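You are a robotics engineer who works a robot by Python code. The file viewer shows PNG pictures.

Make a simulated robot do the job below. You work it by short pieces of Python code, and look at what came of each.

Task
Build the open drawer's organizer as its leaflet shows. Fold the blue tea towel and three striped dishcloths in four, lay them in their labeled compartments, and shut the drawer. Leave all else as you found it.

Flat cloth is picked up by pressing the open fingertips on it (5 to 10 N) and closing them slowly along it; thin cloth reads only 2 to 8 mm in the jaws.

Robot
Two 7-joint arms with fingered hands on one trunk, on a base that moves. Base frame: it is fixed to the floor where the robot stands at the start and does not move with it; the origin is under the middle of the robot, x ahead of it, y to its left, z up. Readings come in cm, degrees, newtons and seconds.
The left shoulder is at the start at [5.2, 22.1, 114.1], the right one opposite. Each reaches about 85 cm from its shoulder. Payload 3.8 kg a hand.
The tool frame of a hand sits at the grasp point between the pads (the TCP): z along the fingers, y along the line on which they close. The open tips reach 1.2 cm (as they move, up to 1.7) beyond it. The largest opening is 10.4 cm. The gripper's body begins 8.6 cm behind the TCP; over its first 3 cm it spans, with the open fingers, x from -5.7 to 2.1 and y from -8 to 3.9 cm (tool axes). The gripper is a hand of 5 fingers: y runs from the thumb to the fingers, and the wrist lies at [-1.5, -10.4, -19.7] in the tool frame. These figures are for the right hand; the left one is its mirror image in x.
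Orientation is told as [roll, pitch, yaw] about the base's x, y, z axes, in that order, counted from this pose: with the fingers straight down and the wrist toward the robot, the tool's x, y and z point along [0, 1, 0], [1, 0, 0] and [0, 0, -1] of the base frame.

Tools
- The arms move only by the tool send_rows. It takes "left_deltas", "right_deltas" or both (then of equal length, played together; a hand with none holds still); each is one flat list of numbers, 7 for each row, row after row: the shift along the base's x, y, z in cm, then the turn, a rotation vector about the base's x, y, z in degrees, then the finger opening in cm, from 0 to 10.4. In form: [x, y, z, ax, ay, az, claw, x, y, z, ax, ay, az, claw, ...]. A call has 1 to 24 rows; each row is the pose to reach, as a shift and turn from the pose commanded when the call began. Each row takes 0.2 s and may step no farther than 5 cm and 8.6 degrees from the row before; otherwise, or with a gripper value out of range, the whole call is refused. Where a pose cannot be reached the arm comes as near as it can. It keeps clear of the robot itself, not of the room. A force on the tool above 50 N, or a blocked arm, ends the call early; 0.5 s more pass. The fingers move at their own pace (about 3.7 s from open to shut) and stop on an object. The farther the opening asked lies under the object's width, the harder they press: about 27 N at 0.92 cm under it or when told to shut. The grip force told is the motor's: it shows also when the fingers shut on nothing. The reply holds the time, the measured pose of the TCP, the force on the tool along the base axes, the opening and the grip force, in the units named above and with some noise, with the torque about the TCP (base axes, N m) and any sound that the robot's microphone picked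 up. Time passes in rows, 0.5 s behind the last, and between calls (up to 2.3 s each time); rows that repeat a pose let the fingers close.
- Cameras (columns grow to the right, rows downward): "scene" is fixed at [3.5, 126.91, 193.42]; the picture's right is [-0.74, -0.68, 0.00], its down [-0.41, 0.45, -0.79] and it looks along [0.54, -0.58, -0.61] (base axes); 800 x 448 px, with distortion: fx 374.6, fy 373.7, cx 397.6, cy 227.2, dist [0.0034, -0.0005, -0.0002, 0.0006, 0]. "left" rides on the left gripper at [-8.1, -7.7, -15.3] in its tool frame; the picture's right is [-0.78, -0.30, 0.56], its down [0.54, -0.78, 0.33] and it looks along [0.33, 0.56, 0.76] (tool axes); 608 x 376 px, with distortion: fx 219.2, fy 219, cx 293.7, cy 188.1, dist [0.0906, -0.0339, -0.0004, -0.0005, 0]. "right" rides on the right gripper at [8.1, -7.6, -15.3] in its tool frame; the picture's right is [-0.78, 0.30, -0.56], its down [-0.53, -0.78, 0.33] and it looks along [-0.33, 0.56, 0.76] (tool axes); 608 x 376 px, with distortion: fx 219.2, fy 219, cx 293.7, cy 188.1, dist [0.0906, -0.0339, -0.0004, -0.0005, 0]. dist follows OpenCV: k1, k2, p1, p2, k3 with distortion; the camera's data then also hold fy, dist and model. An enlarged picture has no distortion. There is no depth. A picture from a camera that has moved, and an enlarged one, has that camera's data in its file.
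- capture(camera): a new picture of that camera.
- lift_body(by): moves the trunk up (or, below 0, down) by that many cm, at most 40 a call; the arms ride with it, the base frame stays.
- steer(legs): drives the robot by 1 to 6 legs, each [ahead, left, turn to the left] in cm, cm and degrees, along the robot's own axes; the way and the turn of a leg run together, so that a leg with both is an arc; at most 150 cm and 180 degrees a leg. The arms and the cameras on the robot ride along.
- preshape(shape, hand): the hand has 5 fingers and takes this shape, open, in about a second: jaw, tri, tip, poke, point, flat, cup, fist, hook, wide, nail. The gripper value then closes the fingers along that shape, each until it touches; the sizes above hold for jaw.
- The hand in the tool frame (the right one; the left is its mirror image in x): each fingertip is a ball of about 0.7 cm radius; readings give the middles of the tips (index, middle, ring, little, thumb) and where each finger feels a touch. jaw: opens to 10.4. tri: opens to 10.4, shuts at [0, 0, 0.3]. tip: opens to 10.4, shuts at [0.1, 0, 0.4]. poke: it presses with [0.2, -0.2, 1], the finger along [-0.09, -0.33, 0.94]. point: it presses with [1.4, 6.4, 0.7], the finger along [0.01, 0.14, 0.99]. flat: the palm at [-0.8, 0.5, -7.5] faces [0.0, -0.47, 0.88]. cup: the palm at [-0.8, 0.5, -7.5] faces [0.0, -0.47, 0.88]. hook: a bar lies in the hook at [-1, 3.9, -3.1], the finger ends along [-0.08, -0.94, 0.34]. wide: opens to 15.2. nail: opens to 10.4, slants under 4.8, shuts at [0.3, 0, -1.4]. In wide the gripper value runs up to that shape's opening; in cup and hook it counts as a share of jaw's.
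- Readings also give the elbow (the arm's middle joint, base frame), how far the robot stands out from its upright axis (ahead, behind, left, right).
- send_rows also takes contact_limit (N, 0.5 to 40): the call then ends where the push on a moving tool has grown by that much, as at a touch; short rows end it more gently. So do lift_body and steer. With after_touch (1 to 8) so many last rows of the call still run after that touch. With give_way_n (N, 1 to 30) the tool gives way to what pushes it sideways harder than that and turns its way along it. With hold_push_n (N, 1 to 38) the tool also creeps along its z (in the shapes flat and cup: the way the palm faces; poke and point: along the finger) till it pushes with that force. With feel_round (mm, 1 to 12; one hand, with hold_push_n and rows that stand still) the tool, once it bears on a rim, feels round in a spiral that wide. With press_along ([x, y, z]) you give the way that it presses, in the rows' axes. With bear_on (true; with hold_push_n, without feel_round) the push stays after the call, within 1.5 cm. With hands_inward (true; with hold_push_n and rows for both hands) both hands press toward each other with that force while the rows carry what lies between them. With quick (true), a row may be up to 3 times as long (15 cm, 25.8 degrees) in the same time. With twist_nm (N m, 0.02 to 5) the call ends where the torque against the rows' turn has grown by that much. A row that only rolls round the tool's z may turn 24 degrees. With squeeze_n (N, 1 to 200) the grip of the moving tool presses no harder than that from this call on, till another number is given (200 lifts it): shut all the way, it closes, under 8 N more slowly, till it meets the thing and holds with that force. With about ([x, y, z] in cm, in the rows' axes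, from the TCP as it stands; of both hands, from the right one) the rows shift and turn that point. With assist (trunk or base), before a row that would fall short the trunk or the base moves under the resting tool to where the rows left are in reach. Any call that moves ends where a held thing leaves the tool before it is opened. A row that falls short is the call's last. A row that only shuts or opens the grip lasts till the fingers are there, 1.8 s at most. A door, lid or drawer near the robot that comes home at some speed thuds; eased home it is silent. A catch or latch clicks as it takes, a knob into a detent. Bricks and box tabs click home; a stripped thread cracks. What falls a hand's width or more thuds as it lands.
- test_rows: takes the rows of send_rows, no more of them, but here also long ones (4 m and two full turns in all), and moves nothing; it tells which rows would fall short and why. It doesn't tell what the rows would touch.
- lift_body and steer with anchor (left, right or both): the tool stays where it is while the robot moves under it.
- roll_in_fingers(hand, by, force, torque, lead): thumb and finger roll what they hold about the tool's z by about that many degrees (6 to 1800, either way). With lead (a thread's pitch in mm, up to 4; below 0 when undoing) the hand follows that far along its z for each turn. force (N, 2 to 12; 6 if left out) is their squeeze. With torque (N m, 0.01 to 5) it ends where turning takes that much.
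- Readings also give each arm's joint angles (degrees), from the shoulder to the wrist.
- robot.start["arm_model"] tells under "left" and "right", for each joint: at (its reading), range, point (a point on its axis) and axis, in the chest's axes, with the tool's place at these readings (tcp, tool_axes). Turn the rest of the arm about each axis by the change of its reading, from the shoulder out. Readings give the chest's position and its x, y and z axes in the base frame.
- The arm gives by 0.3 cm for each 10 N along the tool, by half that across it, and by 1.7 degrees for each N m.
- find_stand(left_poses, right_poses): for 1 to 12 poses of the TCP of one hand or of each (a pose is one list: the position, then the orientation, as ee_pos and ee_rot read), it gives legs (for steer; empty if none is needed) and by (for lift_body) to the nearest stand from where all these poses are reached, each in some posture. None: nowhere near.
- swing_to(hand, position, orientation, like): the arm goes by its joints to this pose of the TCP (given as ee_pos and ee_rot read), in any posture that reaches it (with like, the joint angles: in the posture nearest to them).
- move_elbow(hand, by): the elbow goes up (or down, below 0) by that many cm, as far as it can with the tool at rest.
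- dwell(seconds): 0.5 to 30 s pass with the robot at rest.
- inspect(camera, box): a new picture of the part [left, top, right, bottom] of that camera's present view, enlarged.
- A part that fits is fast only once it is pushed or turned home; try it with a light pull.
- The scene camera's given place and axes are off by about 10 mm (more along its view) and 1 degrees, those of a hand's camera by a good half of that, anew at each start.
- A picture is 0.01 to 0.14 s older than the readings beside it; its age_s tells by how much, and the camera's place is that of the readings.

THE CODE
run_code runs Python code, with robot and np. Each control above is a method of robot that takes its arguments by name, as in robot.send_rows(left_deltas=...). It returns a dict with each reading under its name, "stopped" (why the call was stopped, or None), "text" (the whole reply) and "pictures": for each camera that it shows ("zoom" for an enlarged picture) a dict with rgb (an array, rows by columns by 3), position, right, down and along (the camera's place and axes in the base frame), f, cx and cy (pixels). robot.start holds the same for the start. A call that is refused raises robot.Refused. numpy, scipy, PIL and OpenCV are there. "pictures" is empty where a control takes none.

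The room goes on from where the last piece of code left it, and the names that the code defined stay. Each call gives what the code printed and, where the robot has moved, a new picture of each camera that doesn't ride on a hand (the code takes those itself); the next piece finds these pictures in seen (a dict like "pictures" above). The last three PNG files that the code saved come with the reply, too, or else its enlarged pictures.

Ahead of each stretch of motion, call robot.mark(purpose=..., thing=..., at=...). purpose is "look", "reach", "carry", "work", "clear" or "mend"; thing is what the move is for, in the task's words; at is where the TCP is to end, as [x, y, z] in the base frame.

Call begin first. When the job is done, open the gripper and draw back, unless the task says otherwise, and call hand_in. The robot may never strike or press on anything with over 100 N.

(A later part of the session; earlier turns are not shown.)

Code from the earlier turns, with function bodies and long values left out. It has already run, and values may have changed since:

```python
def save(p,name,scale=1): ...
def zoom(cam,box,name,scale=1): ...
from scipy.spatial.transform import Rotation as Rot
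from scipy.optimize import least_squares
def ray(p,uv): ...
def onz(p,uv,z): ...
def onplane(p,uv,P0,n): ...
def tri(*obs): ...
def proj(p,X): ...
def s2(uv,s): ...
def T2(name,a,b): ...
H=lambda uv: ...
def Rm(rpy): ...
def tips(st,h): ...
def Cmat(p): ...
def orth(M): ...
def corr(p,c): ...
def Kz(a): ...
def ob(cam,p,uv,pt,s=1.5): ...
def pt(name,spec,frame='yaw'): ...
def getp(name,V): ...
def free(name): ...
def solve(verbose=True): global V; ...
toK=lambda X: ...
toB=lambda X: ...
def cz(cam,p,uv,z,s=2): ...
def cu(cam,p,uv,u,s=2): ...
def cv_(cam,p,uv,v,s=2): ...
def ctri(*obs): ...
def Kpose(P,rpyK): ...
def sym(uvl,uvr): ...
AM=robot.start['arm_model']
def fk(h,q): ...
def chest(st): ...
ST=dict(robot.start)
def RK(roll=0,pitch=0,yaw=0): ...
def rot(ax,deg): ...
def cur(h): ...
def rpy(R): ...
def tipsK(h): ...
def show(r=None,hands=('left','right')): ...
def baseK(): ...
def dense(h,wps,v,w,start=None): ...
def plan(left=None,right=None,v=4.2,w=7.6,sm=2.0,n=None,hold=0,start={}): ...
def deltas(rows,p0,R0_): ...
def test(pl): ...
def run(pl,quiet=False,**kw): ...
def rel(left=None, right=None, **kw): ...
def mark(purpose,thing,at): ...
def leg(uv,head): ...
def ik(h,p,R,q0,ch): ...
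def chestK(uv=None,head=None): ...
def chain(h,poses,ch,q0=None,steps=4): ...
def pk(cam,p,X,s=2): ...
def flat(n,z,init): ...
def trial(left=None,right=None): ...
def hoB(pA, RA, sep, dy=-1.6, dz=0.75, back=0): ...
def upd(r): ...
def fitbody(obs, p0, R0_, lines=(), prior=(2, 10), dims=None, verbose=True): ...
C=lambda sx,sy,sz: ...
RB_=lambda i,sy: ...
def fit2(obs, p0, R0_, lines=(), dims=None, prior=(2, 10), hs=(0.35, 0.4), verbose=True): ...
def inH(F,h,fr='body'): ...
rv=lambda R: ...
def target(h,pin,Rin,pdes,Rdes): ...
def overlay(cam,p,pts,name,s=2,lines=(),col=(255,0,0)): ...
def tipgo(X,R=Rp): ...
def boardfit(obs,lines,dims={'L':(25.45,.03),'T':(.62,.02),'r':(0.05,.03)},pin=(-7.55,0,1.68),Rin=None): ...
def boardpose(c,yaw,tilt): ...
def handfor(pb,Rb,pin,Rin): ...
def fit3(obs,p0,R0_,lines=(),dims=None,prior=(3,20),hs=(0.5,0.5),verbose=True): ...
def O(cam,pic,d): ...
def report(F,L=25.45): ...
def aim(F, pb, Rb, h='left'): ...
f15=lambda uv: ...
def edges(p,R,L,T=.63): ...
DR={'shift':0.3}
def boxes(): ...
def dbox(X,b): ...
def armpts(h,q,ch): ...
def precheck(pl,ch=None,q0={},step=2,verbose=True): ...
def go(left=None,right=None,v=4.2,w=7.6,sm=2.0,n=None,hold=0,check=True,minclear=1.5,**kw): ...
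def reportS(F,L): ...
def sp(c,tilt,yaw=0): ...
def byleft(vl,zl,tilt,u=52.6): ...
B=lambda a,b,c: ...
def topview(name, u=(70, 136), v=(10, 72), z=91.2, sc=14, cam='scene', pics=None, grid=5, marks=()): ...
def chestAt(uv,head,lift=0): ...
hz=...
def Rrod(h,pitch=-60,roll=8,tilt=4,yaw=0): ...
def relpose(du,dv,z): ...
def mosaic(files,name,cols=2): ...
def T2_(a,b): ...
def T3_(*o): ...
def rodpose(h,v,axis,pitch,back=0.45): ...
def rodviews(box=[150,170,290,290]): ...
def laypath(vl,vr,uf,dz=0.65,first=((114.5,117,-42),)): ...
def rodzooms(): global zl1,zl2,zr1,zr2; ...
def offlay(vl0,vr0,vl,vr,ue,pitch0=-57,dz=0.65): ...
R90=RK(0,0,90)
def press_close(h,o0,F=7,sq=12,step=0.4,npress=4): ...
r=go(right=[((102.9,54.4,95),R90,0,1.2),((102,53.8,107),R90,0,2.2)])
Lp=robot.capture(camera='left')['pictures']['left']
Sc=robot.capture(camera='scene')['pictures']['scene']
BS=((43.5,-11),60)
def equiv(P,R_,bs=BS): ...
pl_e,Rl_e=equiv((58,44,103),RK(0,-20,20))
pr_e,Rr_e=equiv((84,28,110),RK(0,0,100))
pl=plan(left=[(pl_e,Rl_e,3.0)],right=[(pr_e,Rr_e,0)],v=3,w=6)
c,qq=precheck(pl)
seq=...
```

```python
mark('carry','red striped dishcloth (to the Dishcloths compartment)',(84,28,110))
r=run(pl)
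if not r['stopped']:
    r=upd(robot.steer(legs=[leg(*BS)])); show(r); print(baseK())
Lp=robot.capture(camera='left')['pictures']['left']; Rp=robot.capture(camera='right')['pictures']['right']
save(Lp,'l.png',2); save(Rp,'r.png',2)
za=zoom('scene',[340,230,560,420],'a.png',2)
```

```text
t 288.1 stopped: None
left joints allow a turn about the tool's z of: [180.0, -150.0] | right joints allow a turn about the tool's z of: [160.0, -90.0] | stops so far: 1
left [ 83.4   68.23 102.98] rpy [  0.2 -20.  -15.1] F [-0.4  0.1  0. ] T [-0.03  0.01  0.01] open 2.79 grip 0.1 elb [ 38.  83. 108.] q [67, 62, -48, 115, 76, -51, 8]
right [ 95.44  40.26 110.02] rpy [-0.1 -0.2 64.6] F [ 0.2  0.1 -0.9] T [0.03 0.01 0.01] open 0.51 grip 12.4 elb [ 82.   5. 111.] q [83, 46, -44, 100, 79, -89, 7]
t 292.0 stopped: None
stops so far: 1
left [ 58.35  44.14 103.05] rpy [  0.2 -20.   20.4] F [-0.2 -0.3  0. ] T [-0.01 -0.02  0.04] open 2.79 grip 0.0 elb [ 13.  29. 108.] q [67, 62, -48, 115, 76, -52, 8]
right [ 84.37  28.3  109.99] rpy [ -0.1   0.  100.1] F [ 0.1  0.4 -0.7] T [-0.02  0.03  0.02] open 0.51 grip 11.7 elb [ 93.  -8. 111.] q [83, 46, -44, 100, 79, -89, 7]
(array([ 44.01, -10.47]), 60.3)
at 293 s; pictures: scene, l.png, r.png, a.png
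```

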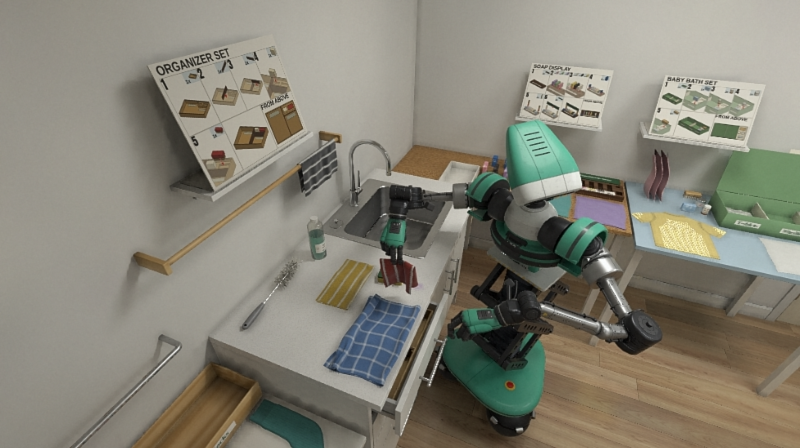

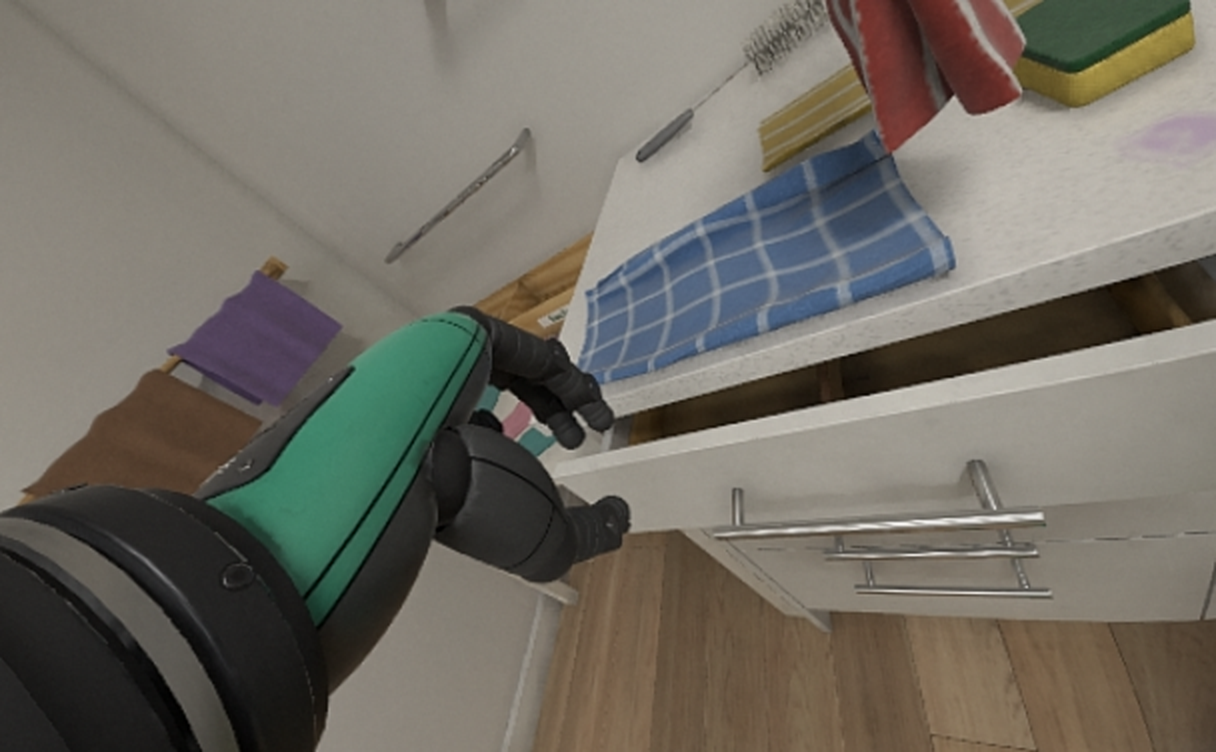

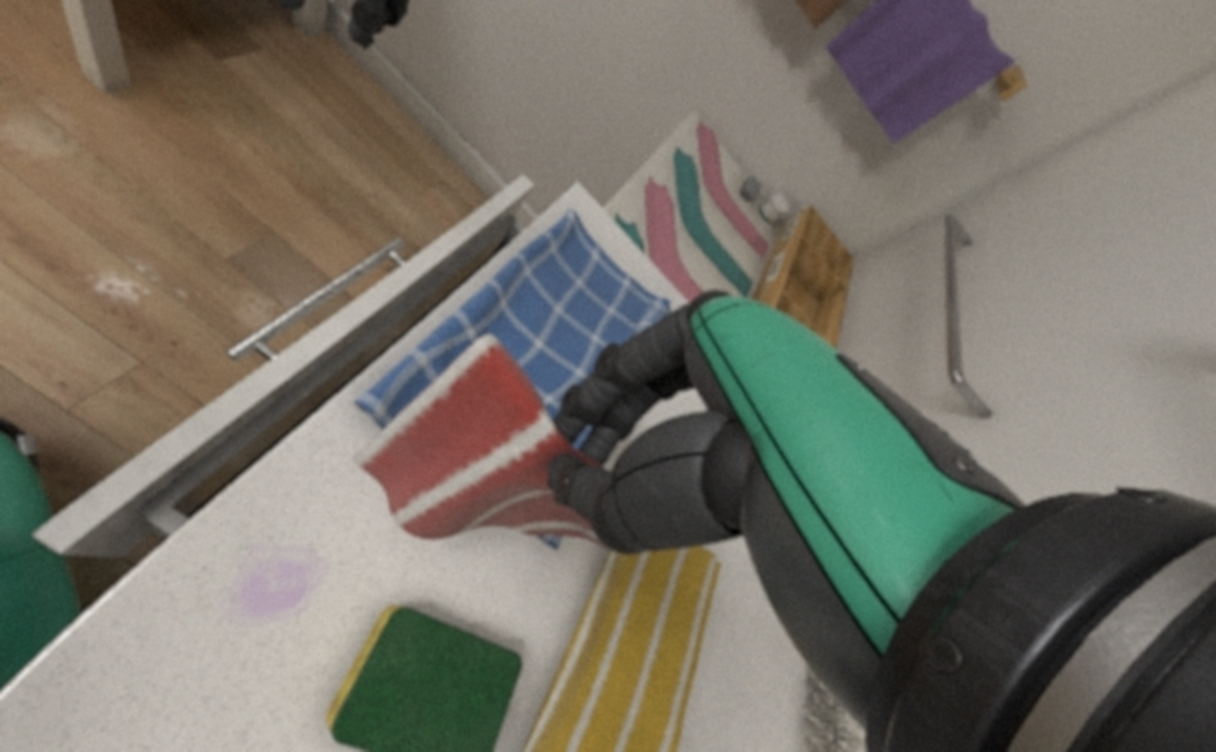

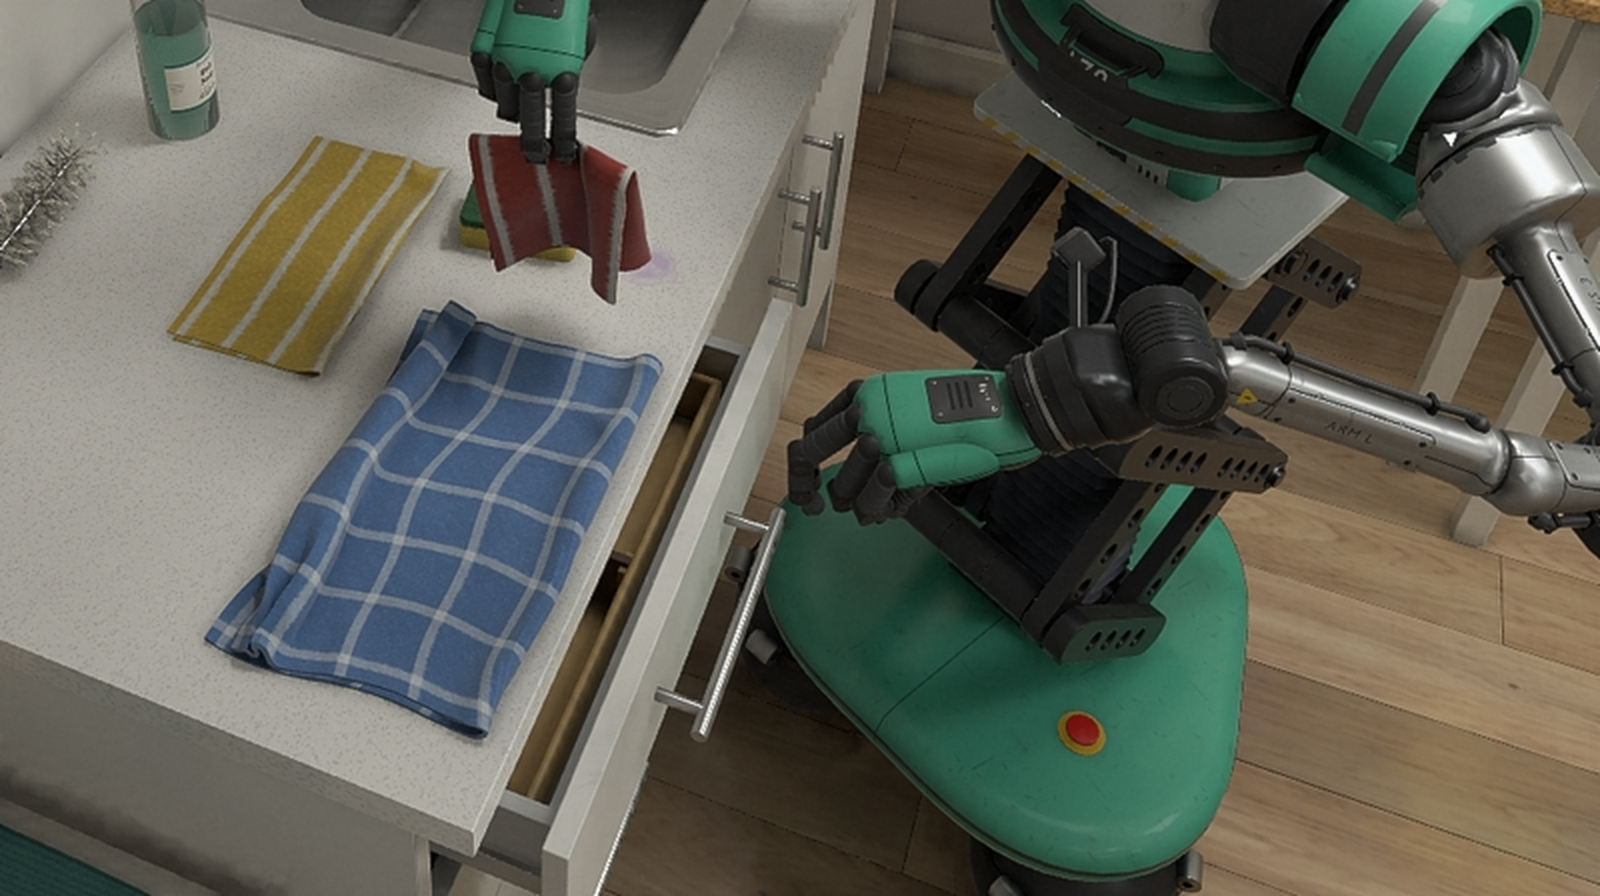

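```python
print('bar right end',T3_(('scene',za,(778,513),2),('left',Lp,(1044,517),2)),T3_(('scene',za,(778,513),2),('right',Rp,(232,354),2)))
print('bar left end',T3_(('scene',za,(700,737),2),('left',Lp,(715,534),2)),T3_(('scene',za,(700,737),2),('right',Rp,(402,243),2)))
print('post foot R',T3_(('scene',za,(727,517),2),('left',Lp,(975,467),2)))
print('panel right end top',T3_(('scene',za,(793,304),2),('right',Rp,(33,535),2)), cz('right',Rp,(33,535),87.8), cz('right',Rp,(58,552),87.8))
b_,hd=baseK()
for z_ in (65,70,75,80):
    A_=cz('scene',za,(1118,480),z_); B_=cz('scene',za,(897,295),z_)
    print(z_,A_.round(1),B_.round(1),'rel',(Kz(-hd)@(A_-[*b_,0])).round(1),(Kz(-hd)@(B_-[*b_,0])).round(1))
for z_ in (85,88,91):
    A_=cz('scene',za,(1240,288),z_); B_=cz('scene',za,(975,112),z_)
    print('plate',z_,A_.round(1),'rel',(Kz(-hd)@(A_-[*b_,0])).round(1),(Kz(-hd)@(B_-[*b_,0])).round(1))
```

```text
bar right end (array([64.82, 30.11, 80.19]), [0.06, 0.06]) (array([64.82, 30.98, 81.14]), [0.2, 0.2])
bar left end (array([64.67, 50.22, 80.72]), [0.21, 0.21]) (array([64.79, 50.62, 81.02]), [0.38, 0.38])
post foot R (array([68.29, 32.21, 80.53]), [0.06, 0.06])
panel right end top (array([68.57, 16.22, 87.99]), [0.34, 0.34]) [68.83 16.36 87.8 ] [70.27 16.31 87.8 ]
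65 [39.7  3.6 65. ] [ 63.2 -11.1  65. ] rel [10.1 10.7 65. ] [  9.  -16.9  65. ]
70 [40.1  8.  70. ] [62.6 -6.1 70. ] rel [14.1 12.5 70. ] [ 13. -14.  70.]
75 [40.5 12.4 75. ] [62.1 -1.1 75. ] rel [18.1 14.4 75. ] [ 17.1 -11.1  75. ]
80 [40.9 16.8 80. ] [61.6  3.8 80. ] rel [22.1 16.2 80. ] [21.1 -8.2 80. ]
plate 85 [34.4 -3.1 85. ] rel [ 1.7 12.  85. ] [  1.8 -17.   85. ]
plate 88 [34.8  0.2 88. ] rel [ 4.8 13.3 88. ] [  4.8 -14.9  88. ]
plate 91 [35.3  3.6 91. ] rel [ 7.9 14.5 91. ] [  7.9 -12.8  91. ]
at 293 s; pictures: none, as the robot has not moved
```

```python
Rg=RK(0,-35,8); pg=np.array([64.75,40,80.4])+0.5*Rg[:,2]
wl=[((60.5,41,92),RK(0,-32,10),2.3),(pg-4*Rg[:,2],Rg,2.3),(pg,Rg,2.3,1.5)]
pl=plan(left=wl); c,qq=precheck(pl); test(pl)
pe=pg-[37.6,0,0]
pl2=plan(left=wl+[(pe,Rg,0)]); DR['shift']=200; precheck(pl2); test(pl2)
chain('left',[(pg-[d_,0,0],Rg) for d_ in (0,8,16,24,32,37.6)],chestK(),q0=qq['left']); DR['shift']=38.5
```

```text
pre left clear (2.1, 'palm', 'handle', 9) joint margin (28, 4, 0) err 0.0 end elbow [16. 24. 96.] [ 35.  45. -49.  97. 100. -18. -53.]
10 rows: every row is in reach
 pre left clear (10.5, 'palm', 'counter', 6) joint margin (28, 4, 0) err 0.0 end elbow [  2.   8. 100.] [-33.  51.  29.  95. 136. -64. -98.]
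19 rows: every row is in reach
left [65.03 40.04 79.99] [ 35.  45. -49.  97. 100. -18. -53.] err 0.0 elbow [16. 24. 96.]
left [57.03 40.04 79.99] [ 19.  54. -34. 103. 115. -23. -69.] err 0.0 elbow [10. 21. 97.]
left [49.03 40.04 79.99] [ -1.  59. -14. 106. 128. -30. -83.] err 0.0 elbow [ 6. 17. 99.]
left [41.03 40.04 79.99] [-20.  59.   6. 105. 136. -41. -92.] err 0.0 elbow [  3.  13. 100.]
left [33.03 40.04 79.99] [-32.  56.  22. 100. 139. -53. -98.] err 0.0 elbow [  2.  10. 101.]
left [27.43 40.04 79.99] [ -36.   54.   29.   95.  141.  -62. -101.] err 0.0 elbow [  1.   8. 101.]
at 293 s; pictures: scene
```

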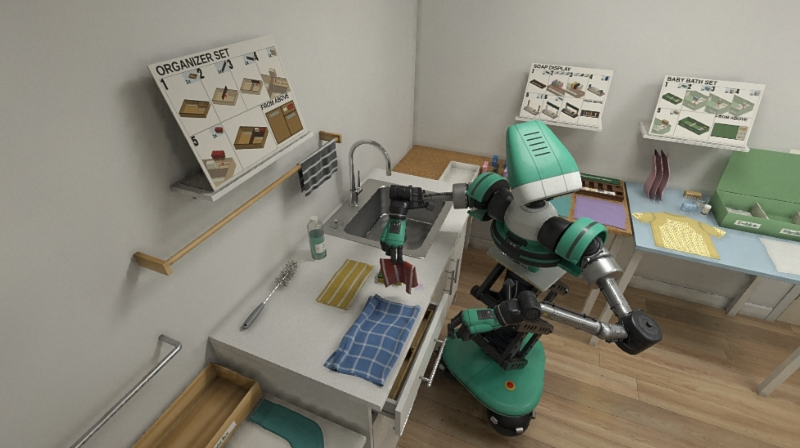

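```python
mark('reach','drawer handle',pg)
r=run(pl)
if not r['stopped']:
    r=rel(left=[[0,0,0,1.6],[0,0,0,0.8]],squeeze_n=8)
print(ST['left_fingertips'])
_=hz('left','l.png'); _=zoom('scene',[400,320,480,400],'a.png',1)
```

```text
t 295.8 stopped: None
left joints allow a turn about the tool's z of: [170.0, 0.0] | stops so far: 1
left [64.99 40.18 79.92] rpy [ -0.2 -34.8   8.3] F [-0.2 -0.2 -0.2] T [-0.04 -0.01  0.05] open 2.43 grip 0.1 elb [16. 25. 96.] q [37, 47, -52, 97, 101, -17, -53]
t 297.5 stopped: None
left joints allow a turn about the tool's z of: [170.0, 0.0] | stops so far: 1
left [65.04 40.18 79.93] rpy [ -0.2 -34.8   8.3] F [ 0.2 -0.3 -0.3] T [-0.03 -0.01  0.07] open 0.9 grip 0.0 elb [16. 25. 96.] q [37, 47, -52, 97, 101, -17, -53]
[[-0.88, 0.88, 0.33], [0.97, 0.96, 0.35], [2.47, -0.66, -5.73], [3.68, -0.81, -6.38], [0.02, -0.68, 0.16]]
at 298 s; pictures: scene, l.png, a.png
```

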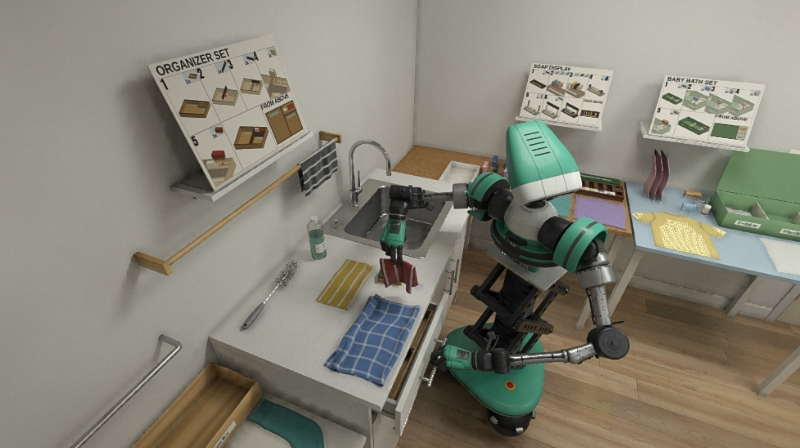

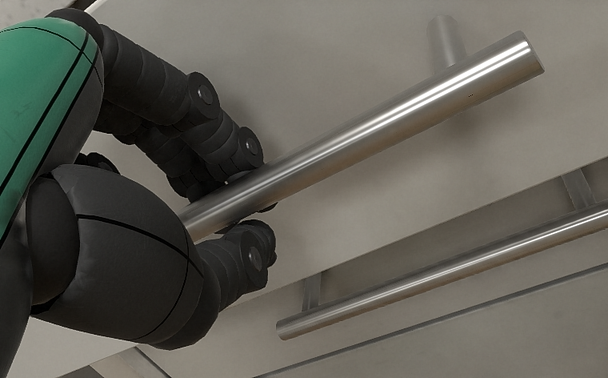

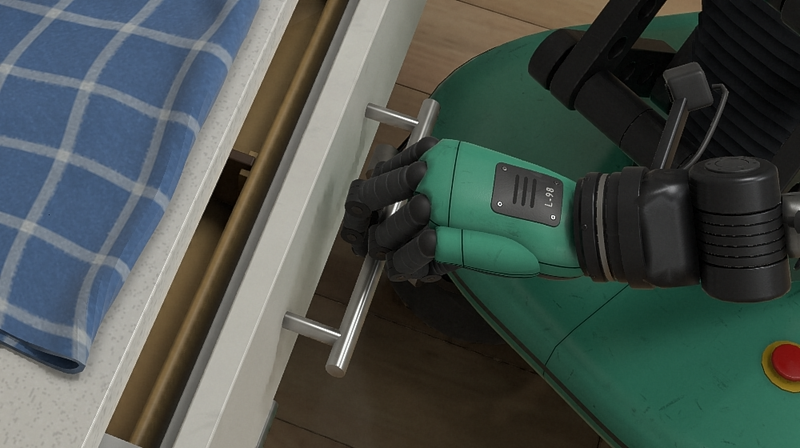

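```python
p0_,_=cur('left')
pe=p0_-[33,0,0]
mark('work','drawer (pull it open)',pe)
DR['shift']=200
r=go(left=[(p0_-[2.5,0,0],Rg,0.8,0.8),(pe+[3,0,0],Rg,0.8,2.2),(pe,Rg,0.8,1.2)],sm=3)
DR['shift']=6
_=hz('left','l.png'); za=zoom('scene',[380,270,600,448],'a.png',2)
```

```text
pre left clear (9.2, 'palm', 'counter', 0) joint margin (25, 5, 18) err 0.0 end elbow [  2.  10. 101.] [-33.  55.  23.  99. 139. -55. -98.]
22 rows: every row is in reach
t 302.4 stopped: None
left_touch: [[-0.94, 0.91, -0.41], [1.0, 0.98, -0.06], -, -, -] | left joints allow a turn about the tool's z of: [120.0, -50.0] | stops so far: 1
left [32.24 40.17 79.86] rpy [  0.1 -35.1   7.9] F [ 6.1  2.5 -2.7] T [-0.06  0.07  0.06] open 0.9 grip 0.0 elb [  1.  10. 101.] q [-34, 56, 23, 100, 141, -54, -100]
at 302 s; pictures: scene, l.png, a.png
```

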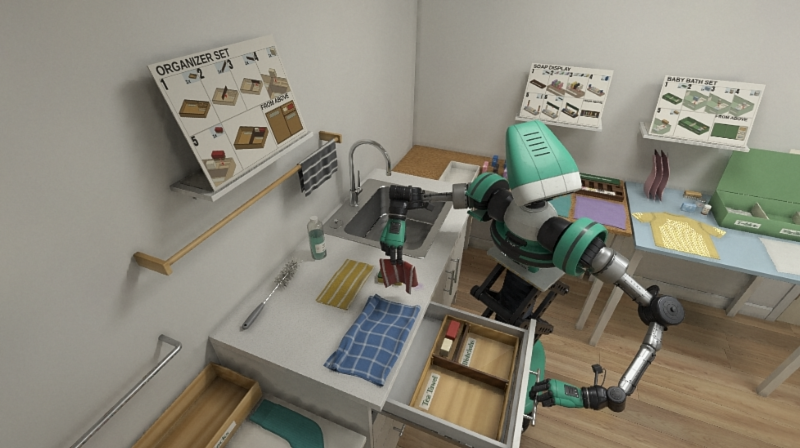

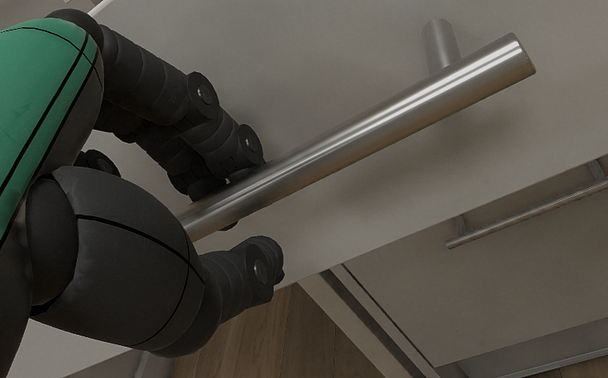

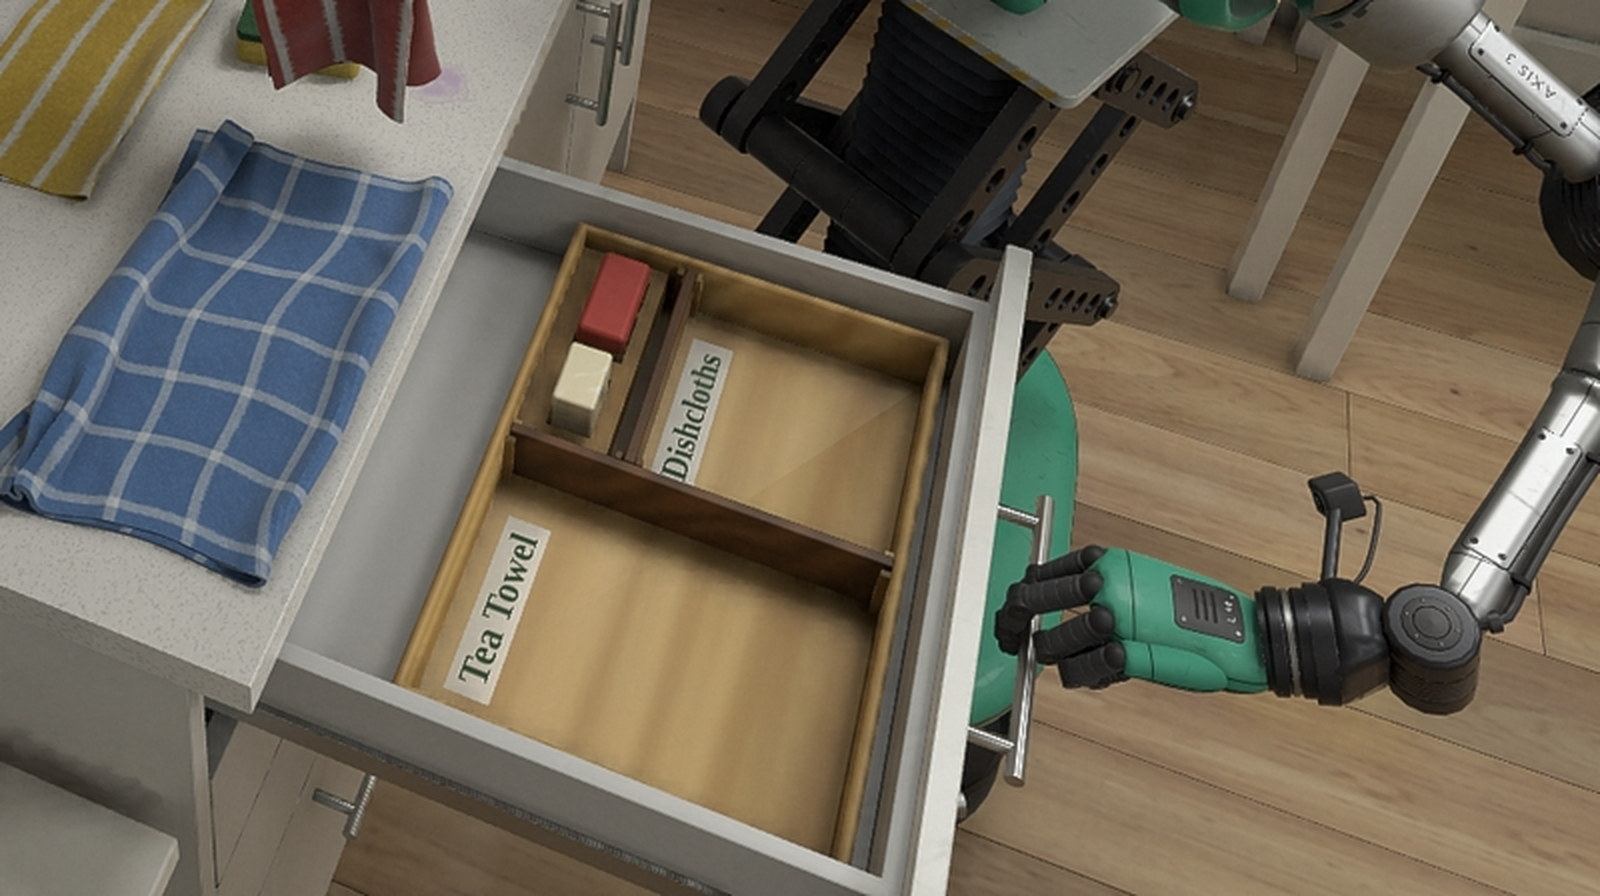

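```python
_=topview('t.png',u=(30,76),v=(12,66),z=82.0,sc=18)
print('panel',cz('scene',za,(1031,252),87.8),'rim corners',[cz('scene',za,uv,82.1).round(1) for uv in [(580,224),(949,342),(395,684)]])
print('long divider top',cz('scene',za,(530,431),81.9).round(1),cz('scene',za,(880,562),81.9).round(1),'short',cz('scene',za,(690,275),81.9).round(1),cz('scene',za,(628,455),81.9).round(1))
```

```text
panel [36.14 15.9  87.8 ] rim corners [array([67.4, 20.7, 82.1]), array([40. , 21.1, 82.1]), array([67.8, 59.4, 82.1])]
long divider top [65.5 39.3 81.9] [41.9 40.1 81.9] short [58.5 22.1 81.9] [58.8 38.6 81.9]
at 302 s; pictures: t.png
```

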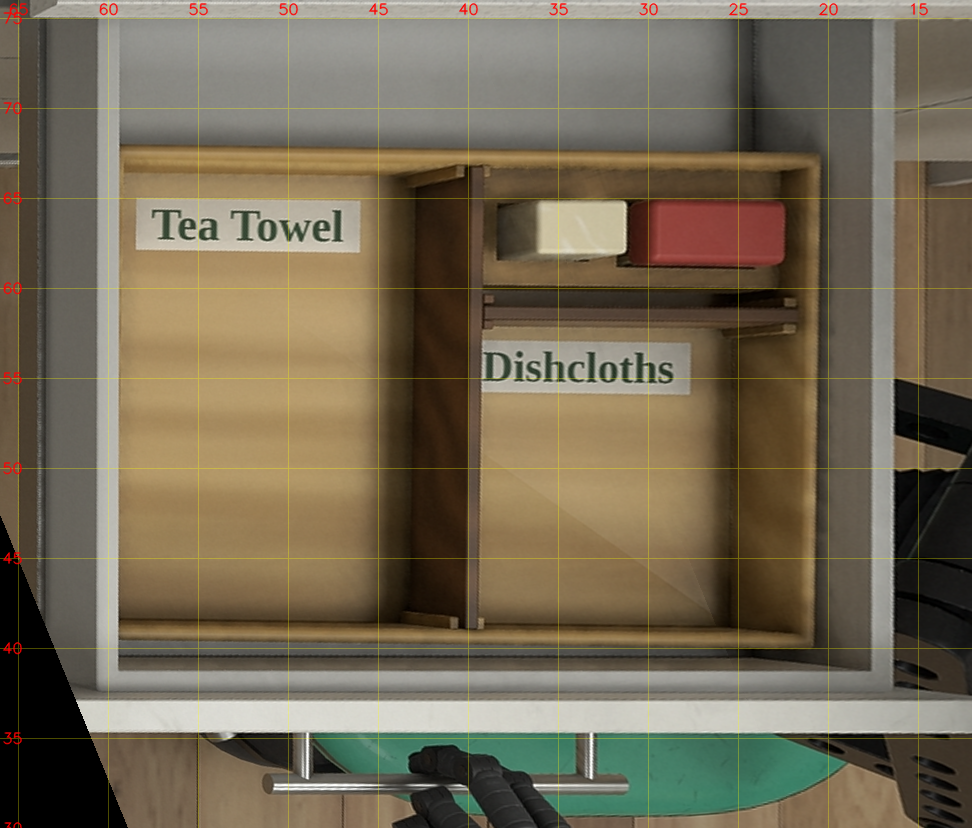

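```python
DR['shift']=5.8
pl0,_=cur('left')
mark('clear','drawer handle',pl0-5*Rg[:,2])
r=rel(left=[[0.3,0,0,1.7],[0.3,0,0,2.5]])
pl0,_=cur('left')
def Rd(p_,yaw=90): return RK(0,p_,yaw)
wl=[(pl0-4*Rg[:,2],Rg,2.5,1.5),((27,44,92),RK(0,-25,25),2.5),((27,48,100),RK(0,-15,55),2.5)]
UC=49.6
wr=[((66,42,107),Rd(-15,92),0),((52,49,99),Rd(-30),0),((UC,49.5,92.5),Rd(-32),0,2.4)]
pl=plan(left=wl,right=wr,v=3.4,sm=2.5); c,qq=precheck(pl); test(pl)
wr2=[((UC,44,88.3),Rd(-32),0,1.5),((UC,39.5,87),Rd(-30),0,1.5),((UC,33,84),Rd(-25),0,1.5),((UC,29,81.4),Rd(-12),0,1.2),((UC,26.5,80.0),Rd(-3),0,1.0)]
pl2=plan(right=wr+wr2); precheck(pl2); test(pl2)
chain('right',[(w_[0],w_[1]) for w_ in wr2],chestK(),q0=qq['right'])
```

```text
t 303.3 stopped: None
left joints allow a turn about the tool's z of: [120.0, -50.0] | stops so far: 1
left [32.25 40.14 79.98] rpy [  0.2 -35.2   7.9] F [-0.2 -0.  -0.5] T [-0.05 -0.01  0.02] open 2.7 grip 0.2 elb [  1.  10. 101.] q [-34, 56, 23, 100, 141, -54, -99]
 pre left clear (2.4, 'palm', 'handle', 0) joint margin (0, 1, 14) err 0.0 end elbow [ -2.  10. 111.] [-66.  64.  82. 126.  82. -47.   7.]
 pre right clear (4.0, 'elbow', 'counter', 17) joint margin (20, 2, 16) err 0.0 end elbow [ 74.   7. 101.] [ 68.  -3. -77.  82.  -0. -57.  64.]
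18 rows: every row is in reach
 pre right clear (-2.4, 'elbow', 'counter', 32) joint margin (21, 2, 12) err 0.0 end elbow [79. -1. 94.] [ 53.  14. -83. 115.  12. -84.  62.]
34 rows: every row is in reach
right [49.6 44.  88.3] [ 61.   4. -81.  94.  -8. -61.  69.] err 0.0 elbow [77.  4. 97.]
right [49.6 39.5 87. ] [ 59.   9. -83. 103.  -9. -66.  69.] err 0.0 elbow [78.  2. 96.]
right [49.6 33.  84. ] [ 54.  14. -86. 113.  -9. -72.  70.] err 0.0 elbow [80. -1. 95.]
right [49.6 29.  81.4] [ 54.  14. -85. 115.   3. -79.  65.] err 0.0 elbow [80. -1. 94.]
right [49.6 26.5 80. ] [ 53.  14. -84. 115.  12. -83.  63.] err 0.0 elbow [79. -1. 94.]
at 304 s; pictures: scene
```

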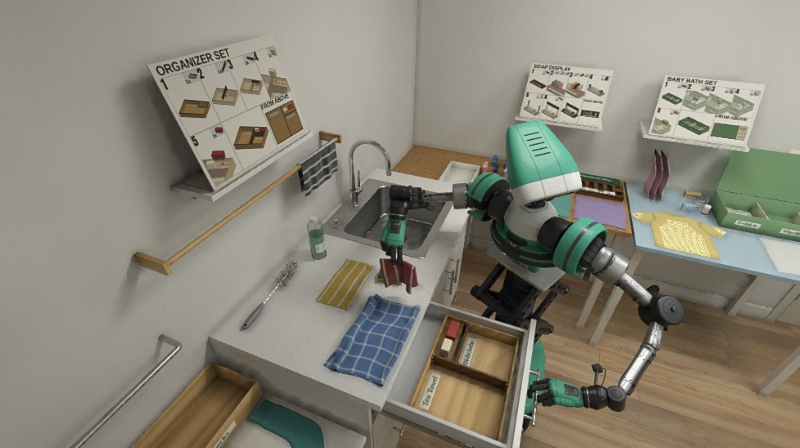

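```python
def swivel(h,dz,q=None,ch=None):
    ch=ch or chestK(); q=np.array(ST[h+'_joint angles'] if q is None else q,float); a,B_,pts=fk(h,q); z0_=(ch[0]+ch[1]@pts[3])[2]; rg=np.array(AM[h]['range'])
    for zt in np.linspace(0,dz,7)[1:]:
        q0=q.copy()
        def f(x):
            a2,B2,p2=fk(h,x); return np.concatenate([a2-a,20*Rot.from_matrix(B2@B_.T).as_rotvec(),[0.3*((ch[0]+ch[1]@p2[3])[2]-z0_-zt)],0.002*(x-q0)])
        q=least_squares(f,np.clip(q,rg[:,0]+.1,rg[:,1]-.1),bounds=(rg[:,0],rg[:,1])).x
    return q
for dz in (8,12):
    qh=swivel('right',dz); print(dz,qh.round(0))
    chain('right',[(w_[0],w_[1]) for w_ in wr+wr2],chestK(),q0=qh)
for end in (((38,62,102),RK(0,-15,45)),((42,66,102),RK(0,-15,60)),((27,50,92),RK(0,-30,15))):
    chain('left',[(pl0-4*Rg[:,2],Rg),((29,47,93),RK(0,-28,20)),end],chestK())
```

```text
8 [110.  55. -79. 100.  96. -72.   8.]
right [ 66  42 107] [107.  27. -85.  99.  62. -59.  50.] err 0.0 elbow [ 88.   1. 119.]
right [52 49 99] [ 95.   3. -92.  88.  22. -57.  78.] err 0.0 elbow [ 79.   9. 113.]
right [49.6 49.5 92.5] [ 87.  -2. -97.  82.  10. -55.  85.] err 0.0 elbow [ 76.  10. 109.]
right [49.6 44.  88.3] [  83.    4. -101.   94.    2.  -62.   91.] err 0.0 elbow [ 79.   8. 106.]
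right [49.6 39.5 87. ] [  82.    7. -103.  103.    1.  -67.   92.] err 0.0 elbow [ 80.   7. 106.]
right [49.6 33.  84. ] [  79.   11. -106.  113.    1.  -74.   93.] err 0.0 elbow [ 82.   5. 104.]
right [49.6 29.  81.4] [  79.   12. -104.  115.   16.  -75.   88.] err 0.0 elbow [ 82.   5. 104.]
right [49.6 26.5 80. ] [  79.   12. -103.  115.   26.  -76.   84.] err 0.0 elbow [ 82.   5. 104.]
12 [126.  55. -99. 100. 104. -64.   6.]
right [ 66  42 107] [ 121.   26. -102.   99.   69.  -49.   56.] err 0.0 elbow [ 87.   0. 125.]
right [52 49 99] [ 106.    1. -104.   88.   28.  -53.   89.] err 0.0 elbow [ 78.   9. 118.]
right [49.6 49.5 92.5] [  98.   -4. -108.   82.   16.  -53.   97.] err 0.0 elbow [ 76.  10. 113.]
right [49.6 44.  88.3] [  94.    0. -111.   94.    7.  -61.  103.] err 0.0 elbow [ 78.   9. 112.]
right [49.6 39.5 87. ] [  94.    3. -113.  103.    7.  -66.  104.] err 0.0 elbow [ 79.   9. 111.]
right [49.6 33.  84. ] [  92.    6. -116.  113.    7.  -73.  106.] err 0.0 elbow [ 81.   8. 110.]
right [49.6 29.  81.4] [  92.    7. -114.  115.   21.  -71.  100.] err 0.0 elbow [ 81.   8. 110.]
right [49.6 26.5 80. ] [  93.    8. -113.  115.   32.  -70.   96.] err 0.0 elbow [ 81.   8. 111.]
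left [29.98 39.82 83.26] [-41.  56.  33. 103. 141. -57. -95.] err 0.0 elbow [  1.   8. 103.]
left [29 47 93] [-48.  64.  53. 107. 132. -49. -68.] err 0.0 elbow [ -0.  11. 107.]
left [ 38  62 102] [-48. 103.  57.  91. 102. -38.  -7.] err 0.0 elbow [  7.  26. 118.]
left [29.98 39.82 83.26] [-41.  56.  33. 103. 141. -57. -95.] err 0.0 elbow [  1.   8. 103.]
left [29 47 93] [-48.  64.  53. 107. 132. -49. -68.] err 0.0 elbow [ -0.  11. 107.]
left [ 42  66 102] [-52. 115.  57.  86.  81. -36.  28.] err 0.0 elbow [ 12.  29. 120.]
left [29.98 39.82 83.26] [-41.  56.  33. 103. 141. -57. -95.] err 0.0 elbow [  1.   8. 103.]
left [29 47 93] [-48.  64.  53. 107. 132. -49. -68.] err 0.0 elbow [ -0.  11. 107.]
left [27 50 92] [-40.  71.  43.  93. 143. -57. -81.] err 0.0 elbow [  0.  15. 108.]
at 304 s; pictures: none, as the robot has not moved
```

```python
mark('carry','red striped dishcloth (to the Dishcloths compartment)',(UC,26.5,80))
r=upd(robot.move_elbow(hand='right',by=9)); show(r,('right',))
wl=[(pl0-4*Rg[:,2],Rg,2.5,1.2),((27,45,90),RK(0,-30,15),2.5,1.2)]
r=go(left=wl,right=wr+wr2[:3],v=3.4,sm=2.5)
_=zoom('right',[60,60,430,376],'r.png',2)
za=zoom('scene',[430,300,540,400],'a.png',2)
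```

```text
t 305.0 stopped: None
stops so far: 1
right [ 84.3   28.36 109.99] rpy [ -0.1   0.  100.1] F [ 0.   0.3 -0.6] T [-0.03 -0.02 -0.01] open 0.51 grip 12.0 elb [ 94. -12. 120.] q [112, 56, -83, 100, 97, -70, 7]
 pre left clear (2.3, 'palm', 'handle', 0) joint margin (20, 1, 26) err 0.0 end elbow [ -0.  10. 106.] [-46.  61.  48. 103. 137. -56. -80.]
 pre right clear (4.8, 'palm', 'dwallR', 29) joint margin (22, 2, 16) err 0.0 end elbow [ 82.   6. 105.] [  81.   11. -107.  113.    2.  -74.   94.]
30 rows: every row is in reach
t 313.5 stopped: None
left joints allow a turn about the tool's z of: [120.0, -40.0] | right joints allow a turn about the tool's z of: [70.0, -360.0] | stops so far: 1
left [27.   44.97 90.02] rpy [ -0.2 -30.4  14.7] F [-0.1 -0.7  0. ] T [0.01 0.03 0.1 ] open 2.64 grip 0.0 elb [  0.  10. 105.] q [-42, 59, 47, 103, 135, -58, -79]
right [49.78 32.94 84.01] rpy [ -0.2 -25.2  90.2] F [ 0.   0.3 -0.6] T [ 0.03 -0.    0.01] open 0.51 grip 11.8 elb [ 82.   6. 106.] q [84, 10, -109, 113, 3, -73, 97]
at 314 s; pictures: scene, r.png, a.png
```

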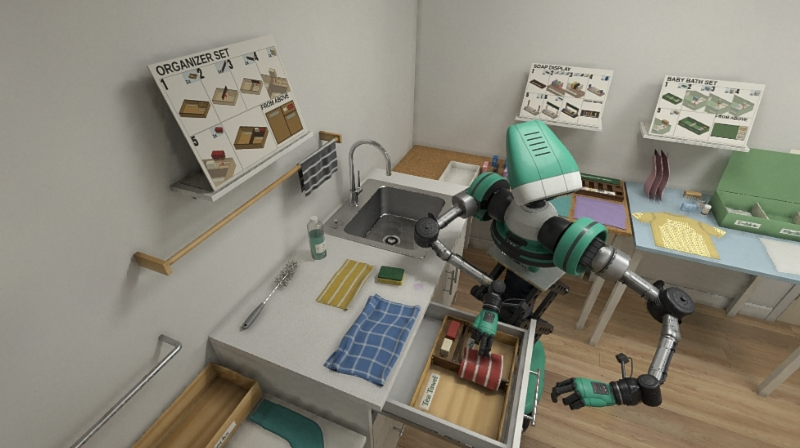

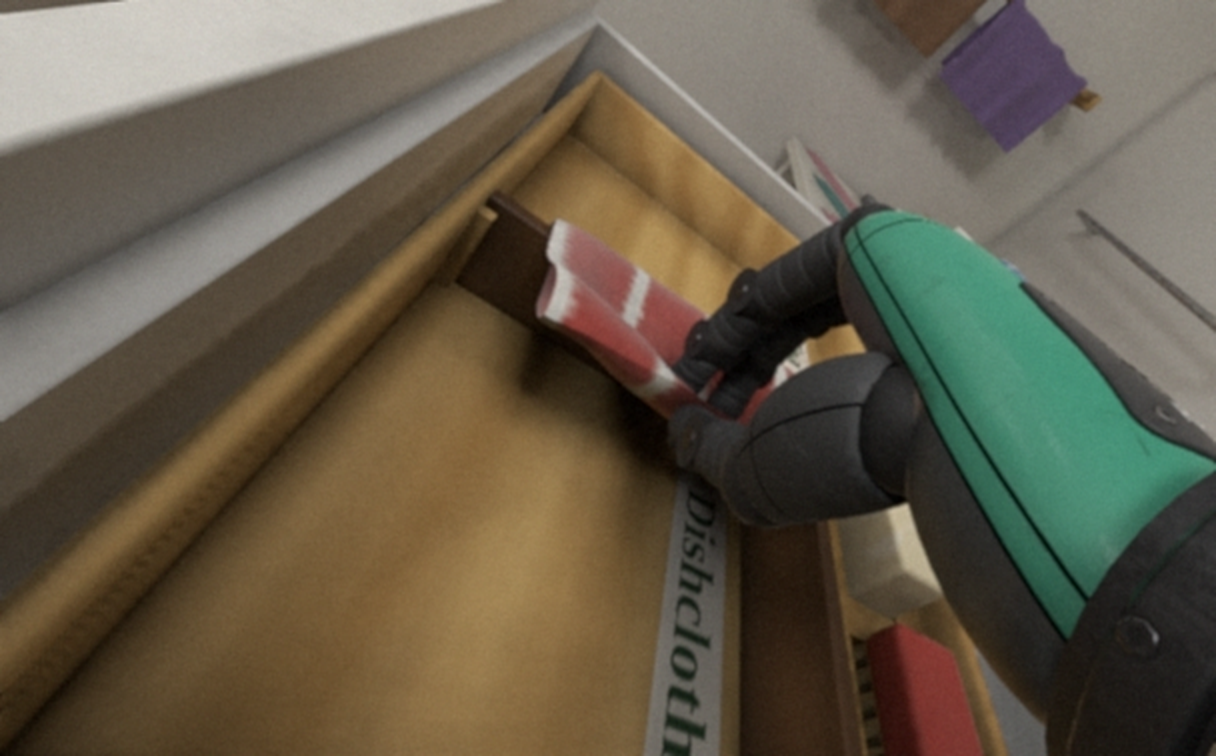

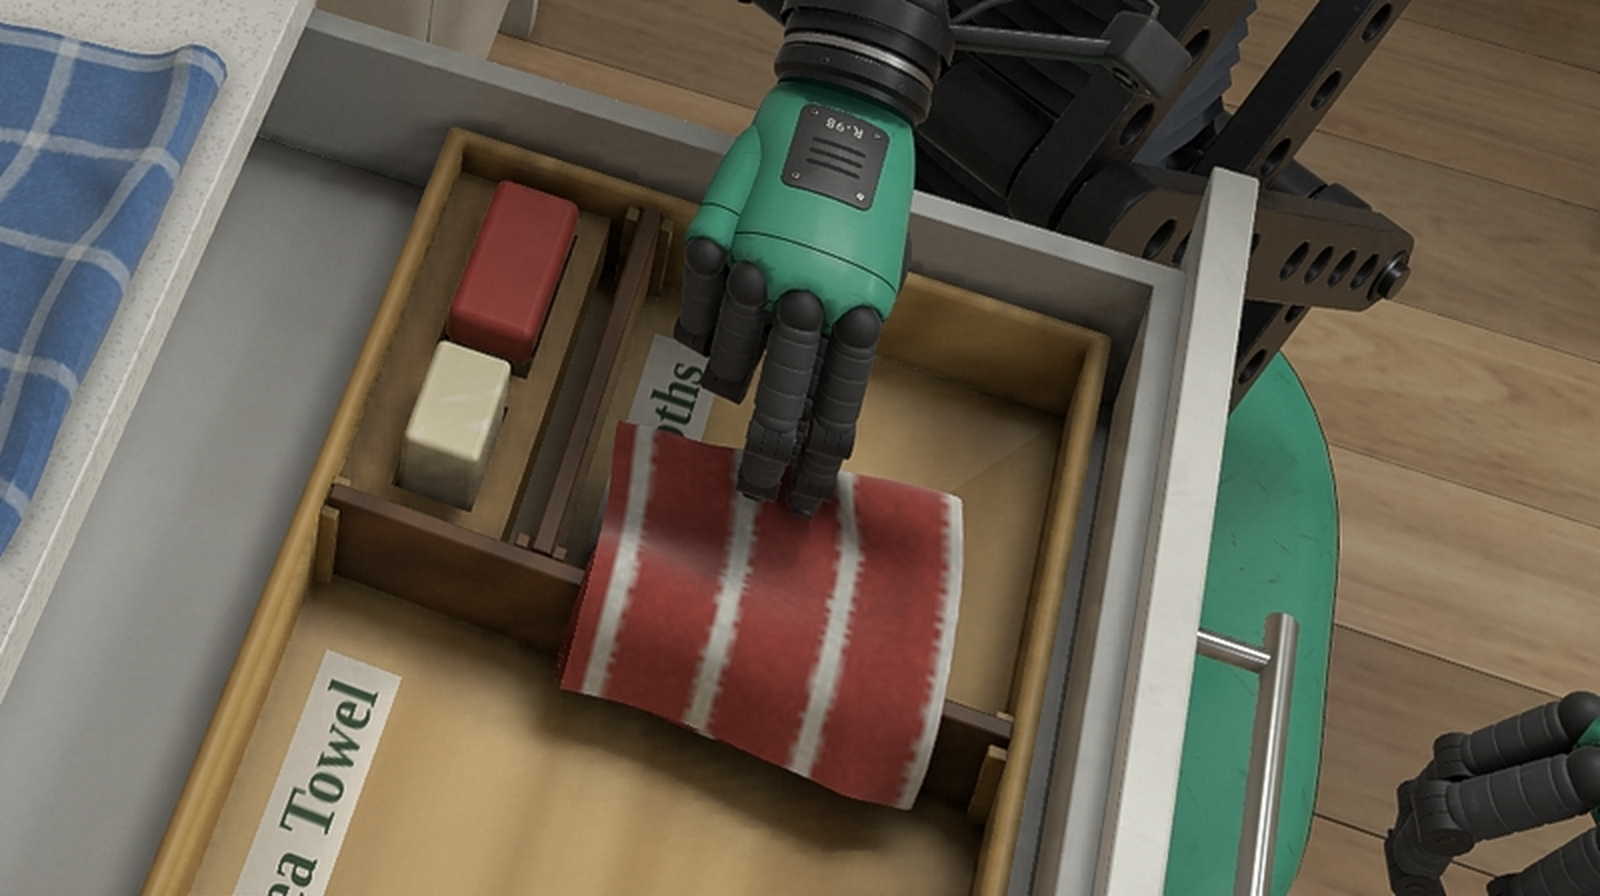

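```python
r=go(right=[((UC-0.1,29.3,81.3),Rd(-12),0,1.1),((UC-0.1,26.3,79.9),Rd(-3),0,0.9)],minclear=-5)
_=zoom('right',[60,60,430,376],'r.png',2)
za=zoom('scene',[430,300,540,400],'a.png',2)
```

```text
pre right clear (1.7, 'palm', 'org', 9) joint margin (29, 4, 8) err 0.0 end elbow [ 82.   6. 106.] [  83.   11. -107.  115.   27.  -74.   88.]
10 rows: every row is in reach
t 316.0 stopped: None
right joints allow a turn about the tool's z of: [100.0, -60.0] | stops so far: 1
right [49.46 26.35 79.93] rpy [ 0.3 -2.9 89.9] F [ 0.1  0.3 -0.6] T [0.02 0.01 0.01] open 0.51 grip 12.0 elb [ 82.   6. 106.] q [83, 11, -106, 115, 28, -74, 88]
at 316 s; pictures: scene, r.png, a.png
```

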